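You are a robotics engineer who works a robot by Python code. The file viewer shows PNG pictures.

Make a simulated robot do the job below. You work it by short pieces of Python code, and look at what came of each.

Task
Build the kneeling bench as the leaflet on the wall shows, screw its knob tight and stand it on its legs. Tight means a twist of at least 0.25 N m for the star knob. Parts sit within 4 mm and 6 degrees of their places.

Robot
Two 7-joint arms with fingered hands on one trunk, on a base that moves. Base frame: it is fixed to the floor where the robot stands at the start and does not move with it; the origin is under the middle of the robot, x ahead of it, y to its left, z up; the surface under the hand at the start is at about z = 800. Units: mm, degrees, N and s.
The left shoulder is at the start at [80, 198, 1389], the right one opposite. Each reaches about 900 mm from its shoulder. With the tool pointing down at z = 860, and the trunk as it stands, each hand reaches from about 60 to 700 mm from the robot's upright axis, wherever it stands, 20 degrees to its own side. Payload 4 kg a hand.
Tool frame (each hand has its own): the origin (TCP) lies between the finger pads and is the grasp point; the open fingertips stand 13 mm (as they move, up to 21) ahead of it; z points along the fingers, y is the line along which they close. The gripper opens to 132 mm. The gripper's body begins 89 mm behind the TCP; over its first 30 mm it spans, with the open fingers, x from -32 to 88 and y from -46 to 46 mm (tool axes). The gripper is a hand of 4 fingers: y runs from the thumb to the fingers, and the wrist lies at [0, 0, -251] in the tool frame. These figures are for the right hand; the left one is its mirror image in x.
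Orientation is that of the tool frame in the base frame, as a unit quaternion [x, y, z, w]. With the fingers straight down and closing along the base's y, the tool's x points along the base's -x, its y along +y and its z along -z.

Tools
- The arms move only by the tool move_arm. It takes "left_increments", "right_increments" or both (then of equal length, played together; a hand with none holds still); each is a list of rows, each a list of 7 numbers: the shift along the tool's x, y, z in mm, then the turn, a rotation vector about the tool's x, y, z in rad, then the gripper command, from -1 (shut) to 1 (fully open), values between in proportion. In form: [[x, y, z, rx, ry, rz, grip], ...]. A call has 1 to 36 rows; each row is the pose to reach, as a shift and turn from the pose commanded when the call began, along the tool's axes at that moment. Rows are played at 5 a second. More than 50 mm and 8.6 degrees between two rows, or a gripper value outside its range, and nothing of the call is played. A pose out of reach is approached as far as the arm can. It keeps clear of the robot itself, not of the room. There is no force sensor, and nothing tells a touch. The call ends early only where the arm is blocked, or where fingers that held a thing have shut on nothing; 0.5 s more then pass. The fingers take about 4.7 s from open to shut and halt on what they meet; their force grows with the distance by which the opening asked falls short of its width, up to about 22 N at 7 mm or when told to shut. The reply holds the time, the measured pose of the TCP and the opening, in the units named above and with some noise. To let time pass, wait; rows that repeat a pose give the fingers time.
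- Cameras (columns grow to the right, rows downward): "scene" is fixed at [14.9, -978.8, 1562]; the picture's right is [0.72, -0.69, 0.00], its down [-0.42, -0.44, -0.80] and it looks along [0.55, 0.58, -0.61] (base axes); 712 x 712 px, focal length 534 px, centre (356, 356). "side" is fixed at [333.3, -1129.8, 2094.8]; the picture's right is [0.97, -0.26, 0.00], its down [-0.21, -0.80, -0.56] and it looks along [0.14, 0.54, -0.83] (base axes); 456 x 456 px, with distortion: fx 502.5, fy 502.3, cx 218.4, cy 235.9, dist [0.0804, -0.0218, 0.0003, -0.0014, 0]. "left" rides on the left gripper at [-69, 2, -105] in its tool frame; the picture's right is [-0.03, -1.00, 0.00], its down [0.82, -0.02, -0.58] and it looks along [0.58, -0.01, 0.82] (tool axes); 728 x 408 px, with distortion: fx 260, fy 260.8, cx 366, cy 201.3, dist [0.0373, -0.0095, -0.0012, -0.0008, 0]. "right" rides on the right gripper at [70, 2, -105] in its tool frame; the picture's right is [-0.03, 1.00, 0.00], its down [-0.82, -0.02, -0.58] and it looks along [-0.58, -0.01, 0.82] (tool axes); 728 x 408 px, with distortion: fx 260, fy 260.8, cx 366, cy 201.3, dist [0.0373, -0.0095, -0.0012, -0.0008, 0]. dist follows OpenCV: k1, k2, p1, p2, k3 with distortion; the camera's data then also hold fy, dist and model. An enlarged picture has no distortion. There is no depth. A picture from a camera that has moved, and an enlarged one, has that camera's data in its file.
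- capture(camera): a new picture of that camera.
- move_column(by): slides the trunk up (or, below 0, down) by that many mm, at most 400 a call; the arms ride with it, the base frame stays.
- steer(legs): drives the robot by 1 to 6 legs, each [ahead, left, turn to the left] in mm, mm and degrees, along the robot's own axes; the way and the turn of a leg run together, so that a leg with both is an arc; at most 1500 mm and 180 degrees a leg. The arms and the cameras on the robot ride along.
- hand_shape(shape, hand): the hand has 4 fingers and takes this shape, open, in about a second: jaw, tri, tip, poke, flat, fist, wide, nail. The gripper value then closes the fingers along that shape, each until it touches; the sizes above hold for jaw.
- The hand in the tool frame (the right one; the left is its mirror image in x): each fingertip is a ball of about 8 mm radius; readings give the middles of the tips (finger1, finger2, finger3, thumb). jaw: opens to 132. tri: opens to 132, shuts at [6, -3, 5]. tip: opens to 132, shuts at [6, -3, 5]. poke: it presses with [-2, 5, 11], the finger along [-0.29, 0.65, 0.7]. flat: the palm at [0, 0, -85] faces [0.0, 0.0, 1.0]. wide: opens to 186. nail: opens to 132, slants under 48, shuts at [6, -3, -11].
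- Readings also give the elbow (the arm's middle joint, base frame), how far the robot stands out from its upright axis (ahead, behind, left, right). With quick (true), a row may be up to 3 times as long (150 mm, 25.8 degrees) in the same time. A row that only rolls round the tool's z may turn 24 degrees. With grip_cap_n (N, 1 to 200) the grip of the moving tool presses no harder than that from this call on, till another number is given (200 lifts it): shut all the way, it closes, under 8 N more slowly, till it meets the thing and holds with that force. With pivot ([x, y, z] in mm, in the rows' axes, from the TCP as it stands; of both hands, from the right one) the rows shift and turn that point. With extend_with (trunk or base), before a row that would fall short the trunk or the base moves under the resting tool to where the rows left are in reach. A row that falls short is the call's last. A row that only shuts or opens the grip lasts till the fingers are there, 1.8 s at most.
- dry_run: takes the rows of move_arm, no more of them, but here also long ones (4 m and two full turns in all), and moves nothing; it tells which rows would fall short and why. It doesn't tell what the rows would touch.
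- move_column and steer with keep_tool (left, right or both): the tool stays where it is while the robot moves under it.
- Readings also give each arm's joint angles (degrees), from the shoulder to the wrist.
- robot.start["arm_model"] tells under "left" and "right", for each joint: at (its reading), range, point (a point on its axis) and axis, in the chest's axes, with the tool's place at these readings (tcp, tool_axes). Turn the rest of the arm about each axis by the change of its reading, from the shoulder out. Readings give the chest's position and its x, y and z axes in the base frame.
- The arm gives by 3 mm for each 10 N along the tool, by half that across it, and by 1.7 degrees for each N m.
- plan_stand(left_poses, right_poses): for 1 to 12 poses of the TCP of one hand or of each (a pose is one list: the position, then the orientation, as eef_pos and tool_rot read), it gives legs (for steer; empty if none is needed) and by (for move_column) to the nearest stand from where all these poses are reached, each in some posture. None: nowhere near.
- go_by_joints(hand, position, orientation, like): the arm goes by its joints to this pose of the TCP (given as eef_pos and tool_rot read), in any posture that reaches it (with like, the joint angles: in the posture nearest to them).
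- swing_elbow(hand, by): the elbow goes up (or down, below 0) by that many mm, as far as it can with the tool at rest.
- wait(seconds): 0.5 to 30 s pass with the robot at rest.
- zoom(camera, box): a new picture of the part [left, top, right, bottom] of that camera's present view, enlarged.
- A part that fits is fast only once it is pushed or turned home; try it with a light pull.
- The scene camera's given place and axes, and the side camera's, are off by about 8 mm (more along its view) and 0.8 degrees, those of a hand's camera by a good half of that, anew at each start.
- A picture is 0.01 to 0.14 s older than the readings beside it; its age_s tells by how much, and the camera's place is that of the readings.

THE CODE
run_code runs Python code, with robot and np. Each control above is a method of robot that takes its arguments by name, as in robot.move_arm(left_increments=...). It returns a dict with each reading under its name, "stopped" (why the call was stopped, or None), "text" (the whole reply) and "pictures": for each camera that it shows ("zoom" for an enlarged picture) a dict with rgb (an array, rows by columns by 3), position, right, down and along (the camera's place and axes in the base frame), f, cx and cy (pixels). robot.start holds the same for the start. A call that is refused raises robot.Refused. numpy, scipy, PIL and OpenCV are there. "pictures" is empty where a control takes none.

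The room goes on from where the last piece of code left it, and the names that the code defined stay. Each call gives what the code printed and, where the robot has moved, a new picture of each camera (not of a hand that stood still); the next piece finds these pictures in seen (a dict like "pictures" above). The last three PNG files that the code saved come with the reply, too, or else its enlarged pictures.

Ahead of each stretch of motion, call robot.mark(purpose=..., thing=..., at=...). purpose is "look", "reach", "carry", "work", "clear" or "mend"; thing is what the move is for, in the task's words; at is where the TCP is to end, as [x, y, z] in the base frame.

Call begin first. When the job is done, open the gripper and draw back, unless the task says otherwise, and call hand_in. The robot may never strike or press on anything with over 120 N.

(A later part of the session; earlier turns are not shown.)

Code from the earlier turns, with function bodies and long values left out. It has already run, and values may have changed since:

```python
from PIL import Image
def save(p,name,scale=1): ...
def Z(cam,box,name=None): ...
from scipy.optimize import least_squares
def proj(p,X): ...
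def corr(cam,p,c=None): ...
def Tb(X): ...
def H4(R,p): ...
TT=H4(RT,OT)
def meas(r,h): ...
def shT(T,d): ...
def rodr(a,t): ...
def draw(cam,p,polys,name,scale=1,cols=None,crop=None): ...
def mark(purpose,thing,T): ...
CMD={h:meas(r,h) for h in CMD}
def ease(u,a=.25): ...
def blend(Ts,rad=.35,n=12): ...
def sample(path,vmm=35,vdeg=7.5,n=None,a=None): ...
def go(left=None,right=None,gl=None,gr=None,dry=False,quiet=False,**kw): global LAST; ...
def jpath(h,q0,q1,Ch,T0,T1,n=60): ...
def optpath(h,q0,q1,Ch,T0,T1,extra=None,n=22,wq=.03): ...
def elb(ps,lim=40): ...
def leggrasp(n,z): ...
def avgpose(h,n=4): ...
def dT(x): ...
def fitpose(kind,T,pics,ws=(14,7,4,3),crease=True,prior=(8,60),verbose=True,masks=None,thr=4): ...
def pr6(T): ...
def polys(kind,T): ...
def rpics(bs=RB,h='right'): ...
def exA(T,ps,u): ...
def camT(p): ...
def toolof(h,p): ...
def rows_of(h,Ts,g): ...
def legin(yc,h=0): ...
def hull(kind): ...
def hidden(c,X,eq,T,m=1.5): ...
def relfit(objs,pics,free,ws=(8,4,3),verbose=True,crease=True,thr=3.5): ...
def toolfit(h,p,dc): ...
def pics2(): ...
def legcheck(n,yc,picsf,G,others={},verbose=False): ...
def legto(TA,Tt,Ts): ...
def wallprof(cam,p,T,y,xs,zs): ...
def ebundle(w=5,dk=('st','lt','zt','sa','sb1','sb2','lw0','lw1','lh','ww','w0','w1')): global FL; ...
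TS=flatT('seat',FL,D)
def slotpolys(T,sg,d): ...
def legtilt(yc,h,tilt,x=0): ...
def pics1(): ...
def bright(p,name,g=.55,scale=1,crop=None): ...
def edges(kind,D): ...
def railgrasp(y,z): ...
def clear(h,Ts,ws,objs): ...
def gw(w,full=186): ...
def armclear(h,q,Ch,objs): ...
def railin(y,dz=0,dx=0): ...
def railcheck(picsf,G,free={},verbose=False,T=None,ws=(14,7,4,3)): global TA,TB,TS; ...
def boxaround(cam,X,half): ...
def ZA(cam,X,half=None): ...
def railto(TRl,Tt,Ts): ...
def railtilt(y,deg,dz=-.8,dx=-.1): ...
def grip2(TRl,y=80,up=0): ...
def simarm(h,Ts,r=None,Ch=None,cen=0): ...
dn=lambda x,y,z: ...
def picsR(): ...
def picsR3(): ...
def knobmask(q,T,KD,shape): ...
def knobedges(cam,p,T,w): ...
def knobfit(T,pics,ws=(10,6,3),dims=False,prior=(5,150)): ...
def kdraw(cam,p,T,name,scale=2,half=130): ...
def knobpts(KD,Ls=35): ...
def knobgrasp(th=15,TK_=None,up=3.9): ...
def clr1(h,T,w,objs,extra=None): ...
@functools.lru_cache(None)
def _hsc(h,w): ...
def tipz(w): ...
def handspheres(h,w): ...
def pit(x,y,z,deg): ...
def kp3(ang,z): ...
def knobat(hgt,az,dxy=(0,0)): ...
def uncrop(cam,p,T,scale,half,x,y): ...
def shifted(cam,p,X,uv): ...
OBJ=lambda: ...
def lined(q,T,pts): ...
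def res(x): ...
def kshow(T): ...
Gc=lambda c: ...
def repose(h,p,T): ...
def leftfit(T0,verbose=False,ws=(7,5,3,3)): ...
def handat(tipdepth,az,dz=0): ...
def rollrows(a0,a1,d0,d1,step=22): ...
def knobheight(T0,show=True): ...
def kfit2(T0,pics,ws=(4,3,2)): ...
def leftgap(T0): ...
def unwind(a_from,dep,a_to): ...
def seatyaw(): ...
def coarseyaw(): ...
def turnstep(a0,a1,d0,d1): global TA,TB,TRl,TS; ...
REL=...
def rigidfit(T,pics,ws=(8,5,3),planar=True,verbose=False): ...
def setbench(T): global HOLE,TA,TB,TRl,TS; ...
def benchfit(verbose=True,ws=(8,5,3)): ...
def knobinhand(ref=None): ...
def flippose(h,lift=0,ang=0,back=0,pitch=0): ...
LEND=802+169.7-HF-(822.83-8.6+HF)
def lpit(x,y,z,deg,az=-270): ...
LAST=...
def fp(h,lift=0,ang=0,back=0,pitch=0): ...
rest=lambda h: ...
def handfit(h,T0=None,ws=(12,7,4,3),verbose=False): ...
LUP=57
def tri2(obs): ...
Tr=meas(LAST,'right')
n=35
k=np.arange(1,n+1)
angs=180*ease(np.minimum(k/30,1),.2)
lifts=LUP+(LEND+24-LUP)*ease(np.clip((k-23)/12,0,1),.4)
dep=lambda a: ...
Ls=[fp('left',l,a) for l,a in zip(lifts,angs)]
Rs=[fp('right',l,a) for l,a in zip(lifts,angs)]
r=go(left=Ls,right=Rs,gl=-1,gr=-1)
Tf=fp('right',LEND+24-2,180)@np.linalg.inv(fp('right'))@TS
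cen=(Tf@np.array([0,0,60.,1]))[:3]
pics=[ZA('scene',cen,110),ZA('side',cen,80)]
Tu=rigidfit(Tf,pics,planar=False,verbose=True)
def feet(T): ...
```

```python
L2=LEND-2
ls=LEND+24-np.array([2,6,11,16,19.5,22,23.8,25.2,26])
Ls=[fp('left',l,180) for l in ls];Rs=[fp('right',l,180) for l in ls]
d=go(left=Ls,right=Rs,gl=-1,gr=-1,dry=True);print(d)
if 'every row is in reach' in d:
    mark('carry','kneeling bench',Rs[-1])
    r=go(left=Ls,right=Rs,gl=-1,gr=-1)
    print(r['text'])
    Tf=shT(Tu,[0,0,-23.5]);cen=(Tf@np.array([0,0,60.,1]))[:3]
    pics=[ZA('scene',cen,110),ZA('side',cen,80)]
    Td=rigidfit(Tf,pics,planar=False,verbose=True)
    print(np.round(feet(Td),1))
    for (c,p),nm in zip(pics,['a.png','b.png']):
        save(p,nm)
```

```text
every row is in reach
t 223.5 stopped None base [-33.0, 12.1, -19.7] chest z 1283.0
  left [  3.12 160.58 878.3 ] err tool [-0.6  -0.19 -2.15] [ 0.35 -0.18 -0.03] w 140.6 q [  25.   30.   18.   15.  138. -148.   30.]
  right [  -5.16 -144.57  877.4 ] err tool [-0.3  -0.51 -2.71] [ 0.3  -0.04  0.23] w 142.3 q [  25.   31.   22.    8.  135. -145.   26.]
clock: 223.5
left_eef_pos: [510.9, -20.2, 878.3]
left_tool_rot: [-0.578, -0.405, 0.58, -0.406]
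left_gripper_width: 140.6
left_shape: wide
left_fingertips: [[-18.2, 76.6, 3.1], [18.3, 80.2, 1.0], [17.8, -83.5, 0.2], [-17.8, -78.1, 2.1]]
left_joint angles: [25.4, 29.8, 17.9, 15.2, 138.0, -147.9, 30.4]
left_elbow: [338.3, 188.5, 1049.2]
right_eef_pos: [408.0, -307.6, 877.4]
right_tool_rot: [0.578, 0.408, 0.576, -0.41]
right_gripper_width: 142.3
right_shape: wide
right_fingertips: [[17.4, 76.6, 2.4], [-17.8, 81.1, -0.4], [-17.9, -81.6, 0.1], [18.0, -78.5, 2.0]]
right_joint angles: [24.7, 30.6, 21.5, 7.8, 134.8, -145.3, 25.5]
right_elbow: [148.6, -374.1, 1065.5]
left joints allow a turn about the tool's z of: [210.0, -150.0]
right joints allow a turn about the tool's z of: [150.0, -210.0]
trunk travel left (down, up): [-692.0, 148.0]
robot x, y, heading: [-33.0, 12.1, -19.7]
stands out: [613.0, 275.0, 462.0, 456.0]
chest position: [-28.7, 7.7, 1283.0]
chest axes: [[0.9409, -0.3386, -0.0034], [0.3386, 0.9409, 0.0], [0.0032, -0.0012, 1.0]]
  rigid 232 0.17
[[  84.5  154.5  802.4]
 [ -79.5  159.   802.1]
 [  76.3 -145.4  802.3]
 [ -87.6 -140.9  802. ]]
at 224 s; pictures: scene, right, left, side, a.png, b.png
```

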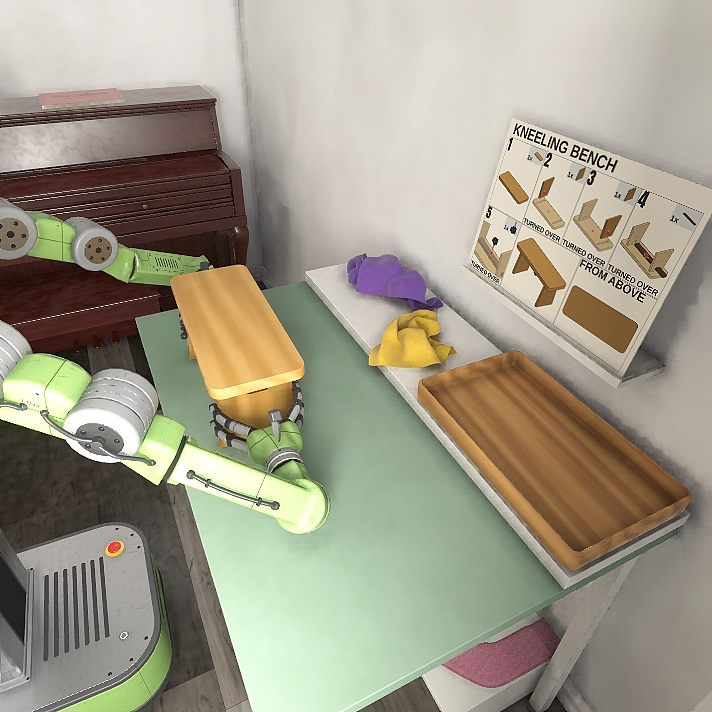

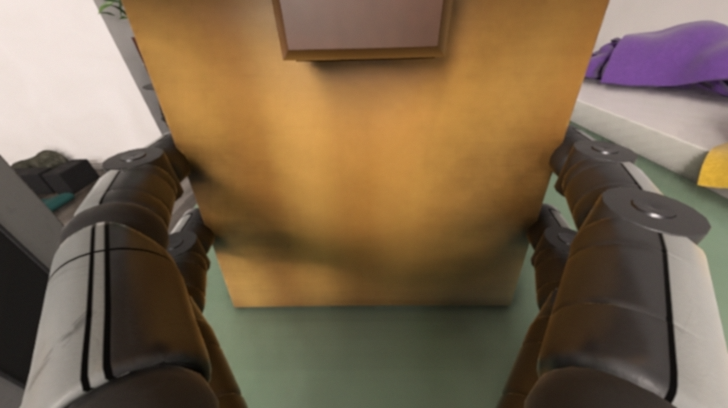

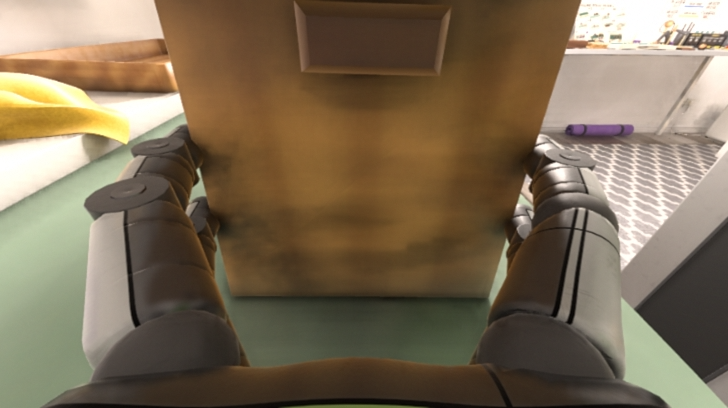

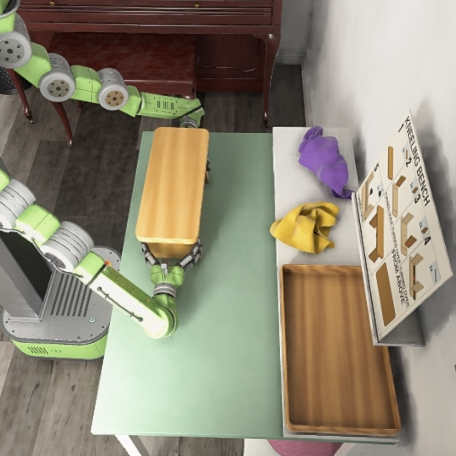

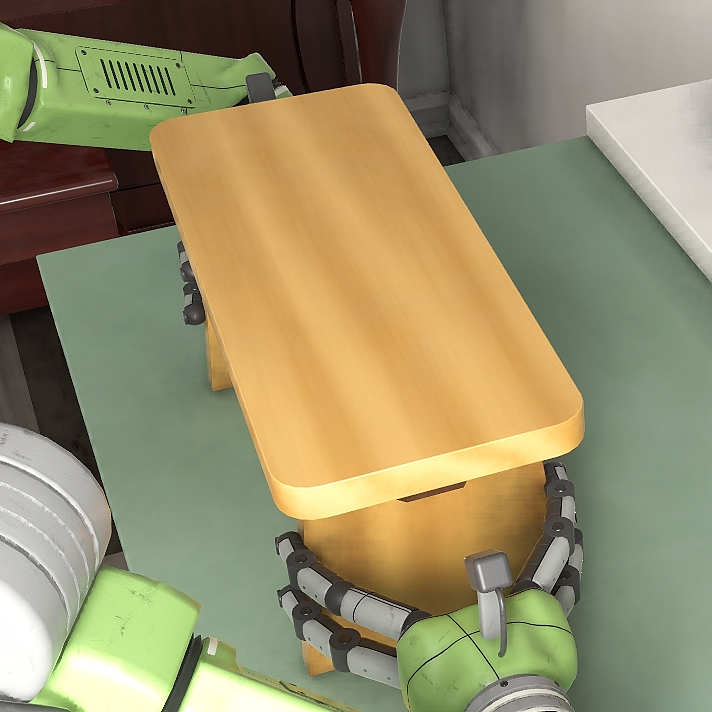

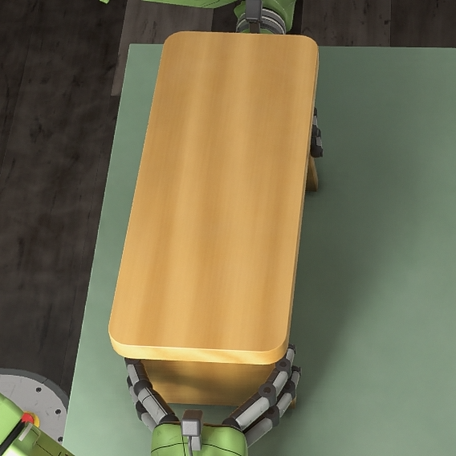

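```python
def outp(h,lift,back,pitch,yaw=0,dx=0):
    s=1 if h=='right' else -1
    T=fp(h,lift,180,back,pitch);T=H4(rodr([0,0,1],-s*np.radians(yaw))@T[:3,:3],T[:3,3]);return shT(T,[dx,0,0])
objs=[(k,Td@G) for n,(k,G) in REL.items()]
PL={}
for h in['left','right']:
    path=blend([CMD[h],outp(h,L2+4,45,8,2,0),outp(h,L2+15,115,22,20,-10),outp(h,L2+55,170,30,42,-40)],.45)
    PL[h]=sample(path,n=15,a=.3)
    print(h);sa=simarm(h,PL[h])
    for T,q in zip(PL[h],sa):
        print(np.round(Tb(T[:3,3])),np.round(Tb((T@[0,0,-251,1])[:3])),np.round(q[:8]),np.round(clear(h,[T],172,objs),1))
print(go(left=PL['left'],right=PL['right'],gl=.85,gr=.85,dry=True))
```

```text
left
[  3. 161. 878.] [  9. 412. 880.] [  26.   30.   18.   16.  137. -147.   30.    0.] [[ 22.4  31.8   5.1 294.7  38. ]]
[  4. 169. 879.] [  8. 420. 887.] [  27.   28.   20.   16.  136. -148.   31.    0.] [[ 25.9  38.    7.8 301.8  41.5]]
[  4. 183. 880.] [  6. 433. 899.] [  28.   27.   23.   17.  135. -148.   33.    0.] [[ 31.9  45.7  13.7 313.5  47.3]]
[  4. 201. 882.] [ -3. 450. 915.] [  30.   22.   29.   20.  133. -148.   36.    0.] [[ 40.7  41.6  27.8 327.6  56.2]]
[  2. 220. 884.] [-19. 465. 934.] [  33.   16.   35.   24.  130. -146.   38.    0.] [[ 50.6  37.6  39.6 339.4  67.2]]
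[  1. 237. 887.] [-37. 476. 950.] [  35.   10.   41.   29.  127. -144.   40.    0.] [[ 60.1  36.1  48.7 348.5  74.6]]
[ -2. 252. 890.] [-56. 485. 966.] [  37.    5.   45.   34.  123. -141.   42.    0.] [[ 64.6  35.5  56.7 356.5  81.3]]
[ -5. 267. 894.] [-75. 492. 983.] [  39.    0.   49.   39.  120. -138.   44.    0.] [[ 69.9  38.8  63.8 363.6  85.6]]
[ -9. 282. 901.] [-96. 496. 999.] [  41.   -5.   53.   43.  117. -136.   46.    0.] [[ 76.7  41.7  70.  369.8  89.9]]
[-15. 295. 908.] [-118.  497. 1015.] [  44.  -10.   56.   48.  115. -134.   48.    0.] [[ 85.   46.9  75.2 375.   94.1]]
[-21. 307. 917.] [-138.  497. 1030.] [  45.  -14.   59.   53.  112. -132.   50.    0.] [[ 94.1  51.6  79.9 379.7  98. ]]
[-26. 316. 924.] [-154.  496. 1043.] [  47.  -18.   61.   57.  110. -130.   52.    0.] [[101.5  55.3  83.8 383.6 100.9]]
[-29. 323. 929.] [-165.  495. 1051.] [  48.  -20.   63.   59.  109. -129.   53.    0.] [[106.9  57.9  86.8 386.6 102.8]]
[-32. 327. 932.] [-171.  494. 1056.] [  49.  -21.   63.   61.  108. -128.   54.    0.] [[110.2  59.4  88.7 388.5 103.9]]
[-32. 328. 933.] [-173.  494. 1058.] [  49.  -22.   64.   61.  107. -128.   54.    0.] [[111.3  59.9  89.3 389.1 104.3]]
right
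[  -5. -145.  878.] [ -12. -395.  880.] [  25.   31.   21.    8.  134. -145.   25.    0.] [[ 22.4  28.7 291.6   3.2  36.6]]
[  -5. -153.  879.] [ -13. -403.  887.] [  26.   29.   24.    8.  133. -145.   26.    0.] [[ 25.9  34.9 298.7   5.7  40.1]]
[  -5. -166.  880.] [ -16. -416.  899.] [  27.   27.   27.    9.  131. -145.   27.    0.] [[ 31.9  44.7 310.4  12.7  46. ]]
[  -6. -184.  882.] [ -26. -432.  915.] [  30.   23.   34.   10.  129. -145.   29.    0.] [[ 40.6  41.4 324.5  24.7  54.8]]
[  -9. -203.  884.] [ -42. -447.  934.] [  32.   16.   43.   13.  126. -142.   31.    0.] [[ 50.6  37.3 336.4  36.6  66.6]]
[ -11. -220.  887.] [ -61. -458.  950.] [  34.   10.   50.   17.  123. -140.   33.    0.] [[ 60.1  34.2 345.6  45.8  74.1]]
[ -14. -236.  890.] [ -80. -466.  966.] [  37.    4.   55.   21.  119. -137.   35.    0.] [[ 64.6  34.8 353.7  53.9  80.1]]
[ -18. -251.  894.] [-100. -471.  983.] [  39.   -2.   60.   25.  116. -134.   36.    0.] [[ 69.9  37.5 361.   61.2  84.6]]
[ -24. -265.  901.] [-121. -474.  999.] [  41.   -8.   65.   29.  113. -132.   38.    0.] [[ 76.7  39.9 367.5  67.7  89. ]]
[ -30. -278.  908.] [-143. -475. 1015.] [  43.  -13.   69.   33.  111. -129.   40.    0.] [[ 85.   45.3 373.1  73.3  93.3]]
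[ -37. -290.  917.] [-164. -474. 1030.] [  45.  -19.   73.   38.  108. -127.   42.    0.] [[ 94.1  50.2 378.   78.2  97.3]]
[ -42. -300.  924.] [-180. -473. 1043.] [  46.  -23.   76.   41.  106. -125.   44.    0.] [[101.5  54.1 382.2  82.4 100.3]]
[ -46. -306.  929.] [-190. -471. 1051.] [  47.  -26.   78.   44.  105. -124.   45.    0.] [[106.9  56.8 385.4  85.6 102.3]]
[ -48. -310.  932.] [-197. -470. 1056.] [  48.  -27.   79.   45.  104. -123.   45.    0.] [[110.2  58.5 387.4  87.6 103.4]]
[ -49. -312.  933.] [-199. -470. 1058.] [  48.  -28.   79.   46.  103. -123.   45.    0.] [[111.3  59.  388.1  88.3 103.8]]
every row is in reach
at 224 s; pictures: scene, side
```

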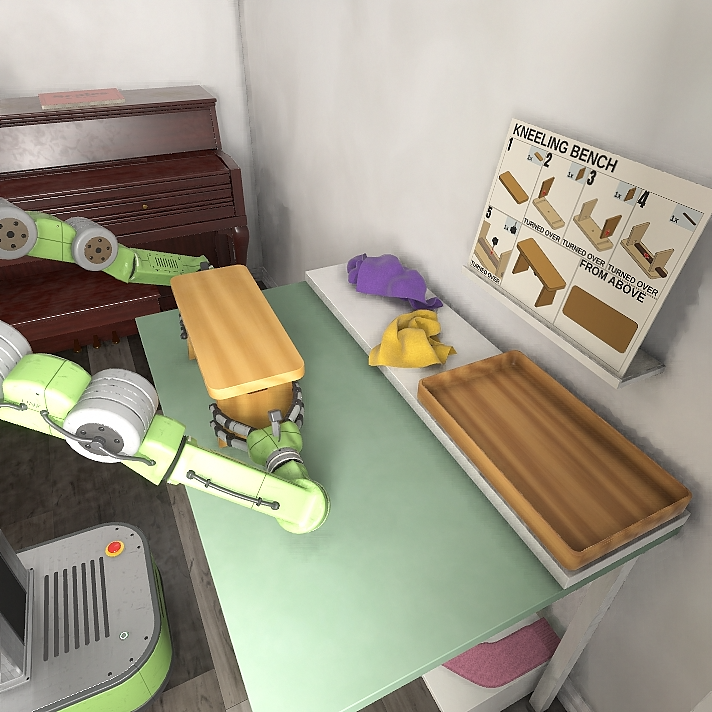

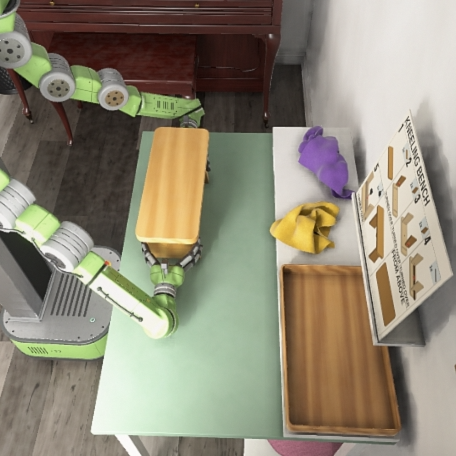

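```python
for h in['left','right']:
    path=blend([CMD[h],outp(h,L2+4,45,8,2,0),outp(h,L2+15,120,22,20,-10),outp(h,L2+65,200,30,52,-105)],.45)
    PL[h]=sample(path,n=16,a=.3)
    print(h,np.round(simarm(h,PL[h])[-1,:8]),np.round(clear(h,PL[h],184,objs).min(1)))
d=go(left=PL['left'],right=PL['right'],gl=1,gr=1,dry=True);print(d)
if 'every row is in reach' in d:
    mark('clear','kneeling bench',PL['right'][-1])
    r=go(left=[CMD['left']],right=[CMD['right']],gl=1,gr=1)
    if min(r['left_gripper_width'],r['right_gripper_width'])>168 and not r['stopped']:
        r=go(left=PL['left'],right=PL['right'],gl=1,gr=1)
    print(r['text'])
```

```text
left [  61.  -36.   70.   71.  110. -132.   57.    0.] [  9.  12.  18.  32.  37.  37.  43.  51.  61.  72.  83.  93.  98. 101. 103. 104.]
right [  60.  -44.   87.   54.  106. -126.   47.    0.] [  6.  10.  17.  29.  37.  35.  41.  49.  60.  71.  83.  94.  99. 103. 105. 106.]
every row is in reach
t 225.8 stopped None base [-32.9, 12.1, -19.7] chest z 1282.2
  left [  3.27 157.9  877.8 ] err tool [-0.1   0.02  0.53] [-0.24 -0.18 -0.03] w 184.2 q [  25.   28.   19.   16.  138. -147.   30.]
  right [  -5.03 -144.32  876.3 ] err tool [-1.4  -0.38 -2.46] [0.01 0.05 0.07] w 185.4 q [  25.   30.   21.   10.  135. -145.   26.]
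t 230.2 stopped None base [-32.9, 12.1, -19.7] chest z 1283.6
  left [-98.11 358.39 942.8 ] err tool [ 0.54 -0.99 -1.13] [ 0.13 -0.06  0.03] w 184.2 q [  61.  -36.   70.   70.  110. -132.   56.]
  right [-113.64 -341.44  941.7 ] err tool [-0.3   0.4   1.49] [ 0.27 -0.03  0.05] w 184.9 q [  60.  -36.   71.   69.  110. -131.   56.]
clock: 230.2
left_eef_pos: [476.3, 199.3, 942.8]
left_tool_rot: [0.418, 0.758, -0.242, 0.438]
left_gripper_width: 184.2
left_shape: wide
left_fingertips: [[-18.1, 102.2, -13.1], [18.1, 103.0, -13.1], [18.3, -100.9, -11.8], [-18.1, -100.0, -13.6]]
left_joint angles: [60.6, -35.7, 69.7, 70.3, 110.4, -131.7, 56.5]
left_elbow: [130.7, 184.0, 1028.4]
right_eef_pos: [243.6, -460.9, 941.7]
right_tool_rot: [0.855, 0.139, 0.493, -0.082]
right_gripper_width: 184.9
right_shape: wide
right_fingertips: [[19.3, 101.5, -12.4], [-18.5, 101.4, -11.8], [-18.0, -102.4, -11.8], [17.2, -101.6, -14.3]]
right_joint angles: [59.7, -36.1, 71.2, 68.7, 109.5, -130.8, 55.8]
right_elbow: [-21.5, -229.0, 1030.4]
left joints allow a turn about the tool's z of: [250.0, -130.0]
right joints allow a turn about the tool's z of: [130.0, -250.0]
trunk travel left (down, up): [-692.0, 148.0]
robot x, y, heading: [-32.9, 12.1, -19.7]
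stands out: [492.0, 275.0, 541.0, 540.0]
chest position: [-32.2, 9.1, 1283.6]
chest axes: [[0.9409, -0.3386, -0.0009], [0.3386, 0.9409, 0.0], [0.0008, -0.0003, 1.0]]
at 230 s; pictures: scene, right, left, side
```

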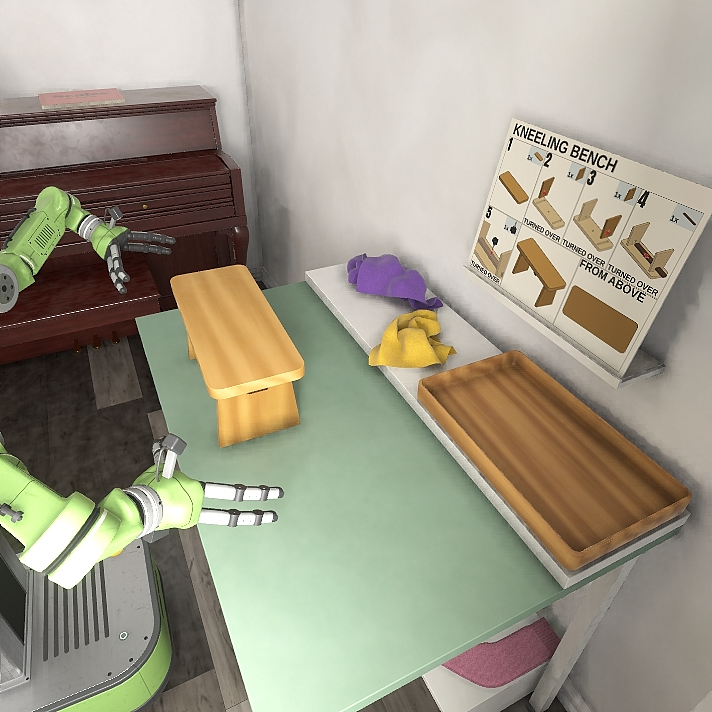

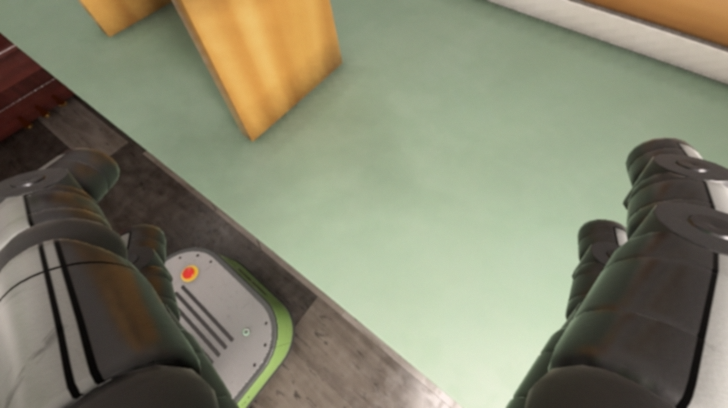

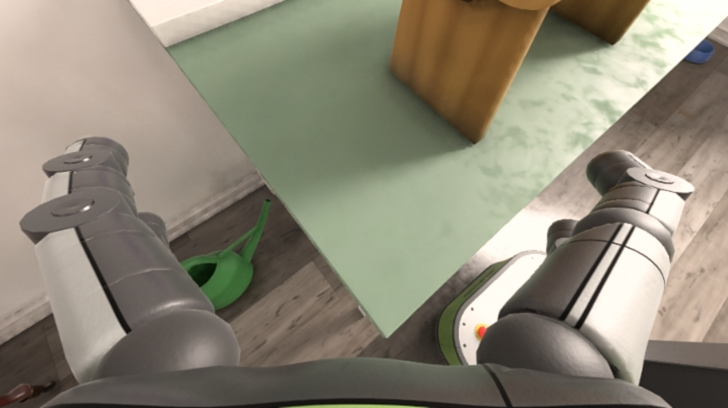

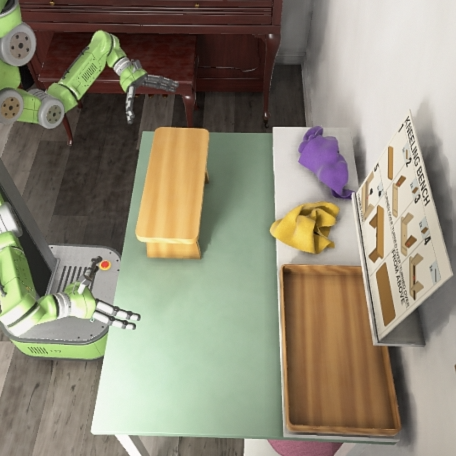

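```python
cen=(Td@np.array([0,0,60.,1]))[:3]
pics=[ZA('scene',cen,110),ZA('side',cen,80)]
Te=rigidfit(Td,pics,planar=False,verbose=True)
print(np.round(feet(Te),1), np.round(pr6(np.linalg.inv(Td)@Te),2))
print('tilt',np.degrees(np.arccos(-Te[2,2])))
draw(*pics[0],sum([polys(k,Te@G) for n,(k,G) in REL.items()],[]),'a.png')
Z('scene',[455,110,712,385],'b.png')
now=robot.capture(camera='scene')['pictures']['scene']['rgb']
Image.fromarray(np.hstack([robot.start['pictures']['scene']['rgb'],now])).save('c.png')
```

```text
rigid 289 0.21
[[  84.6  154.4  802.2]
 [ -79.3  158.8  802.1]
 [  76.5 -145.5  802.3]
 [ -87.4 -141.1  802.2]] [-0.38 -0.06  0.02  0.04  0.07  0.  ]
tilt 0.03266753050013204
at 230 s; pictures: a.png, b.png, c.png
```

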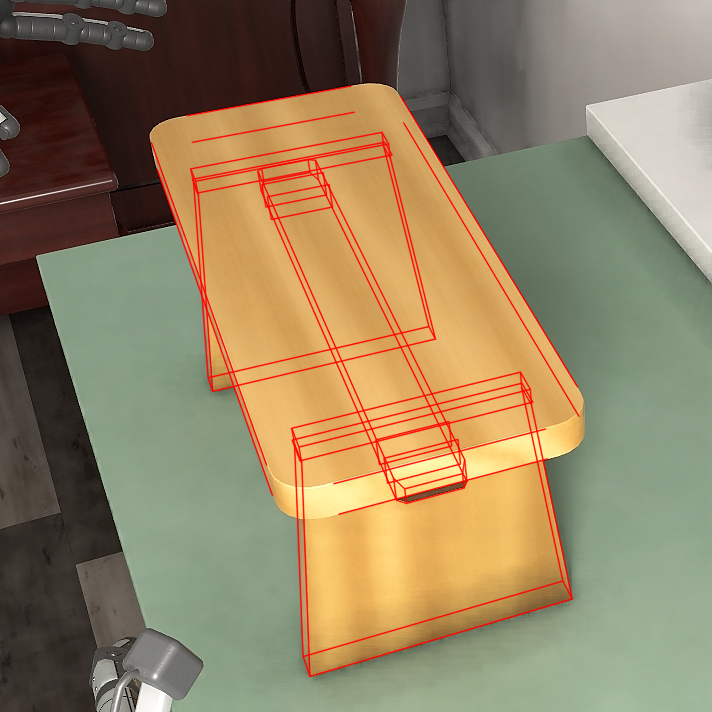

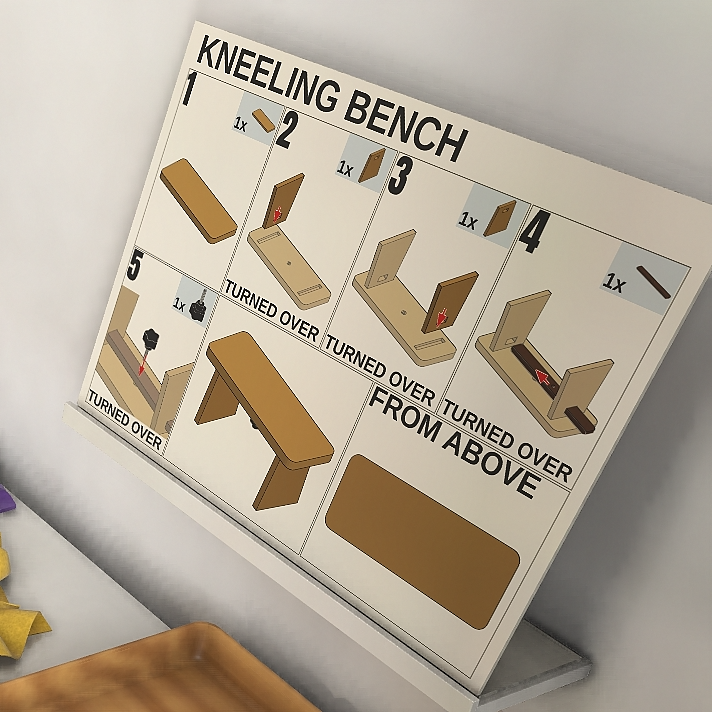

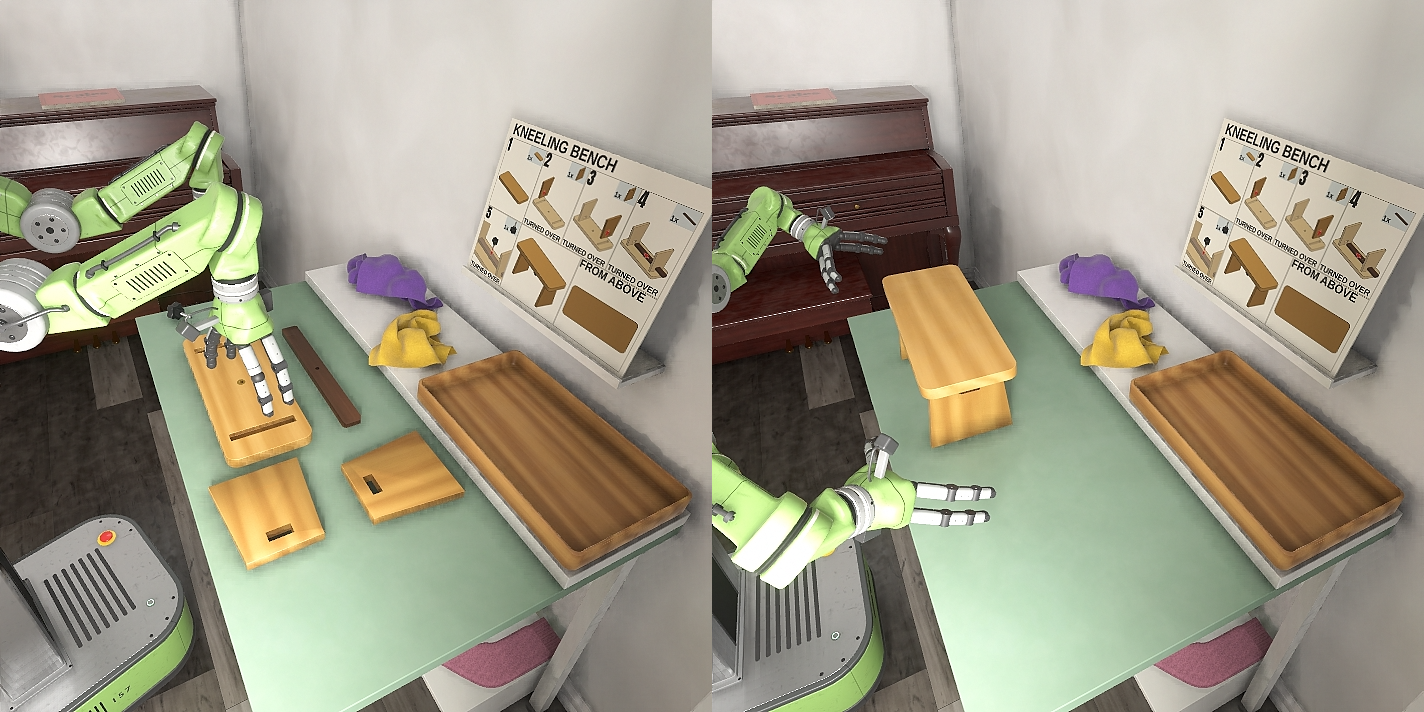

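Request:
hand_in()

```text
Handed in.
```

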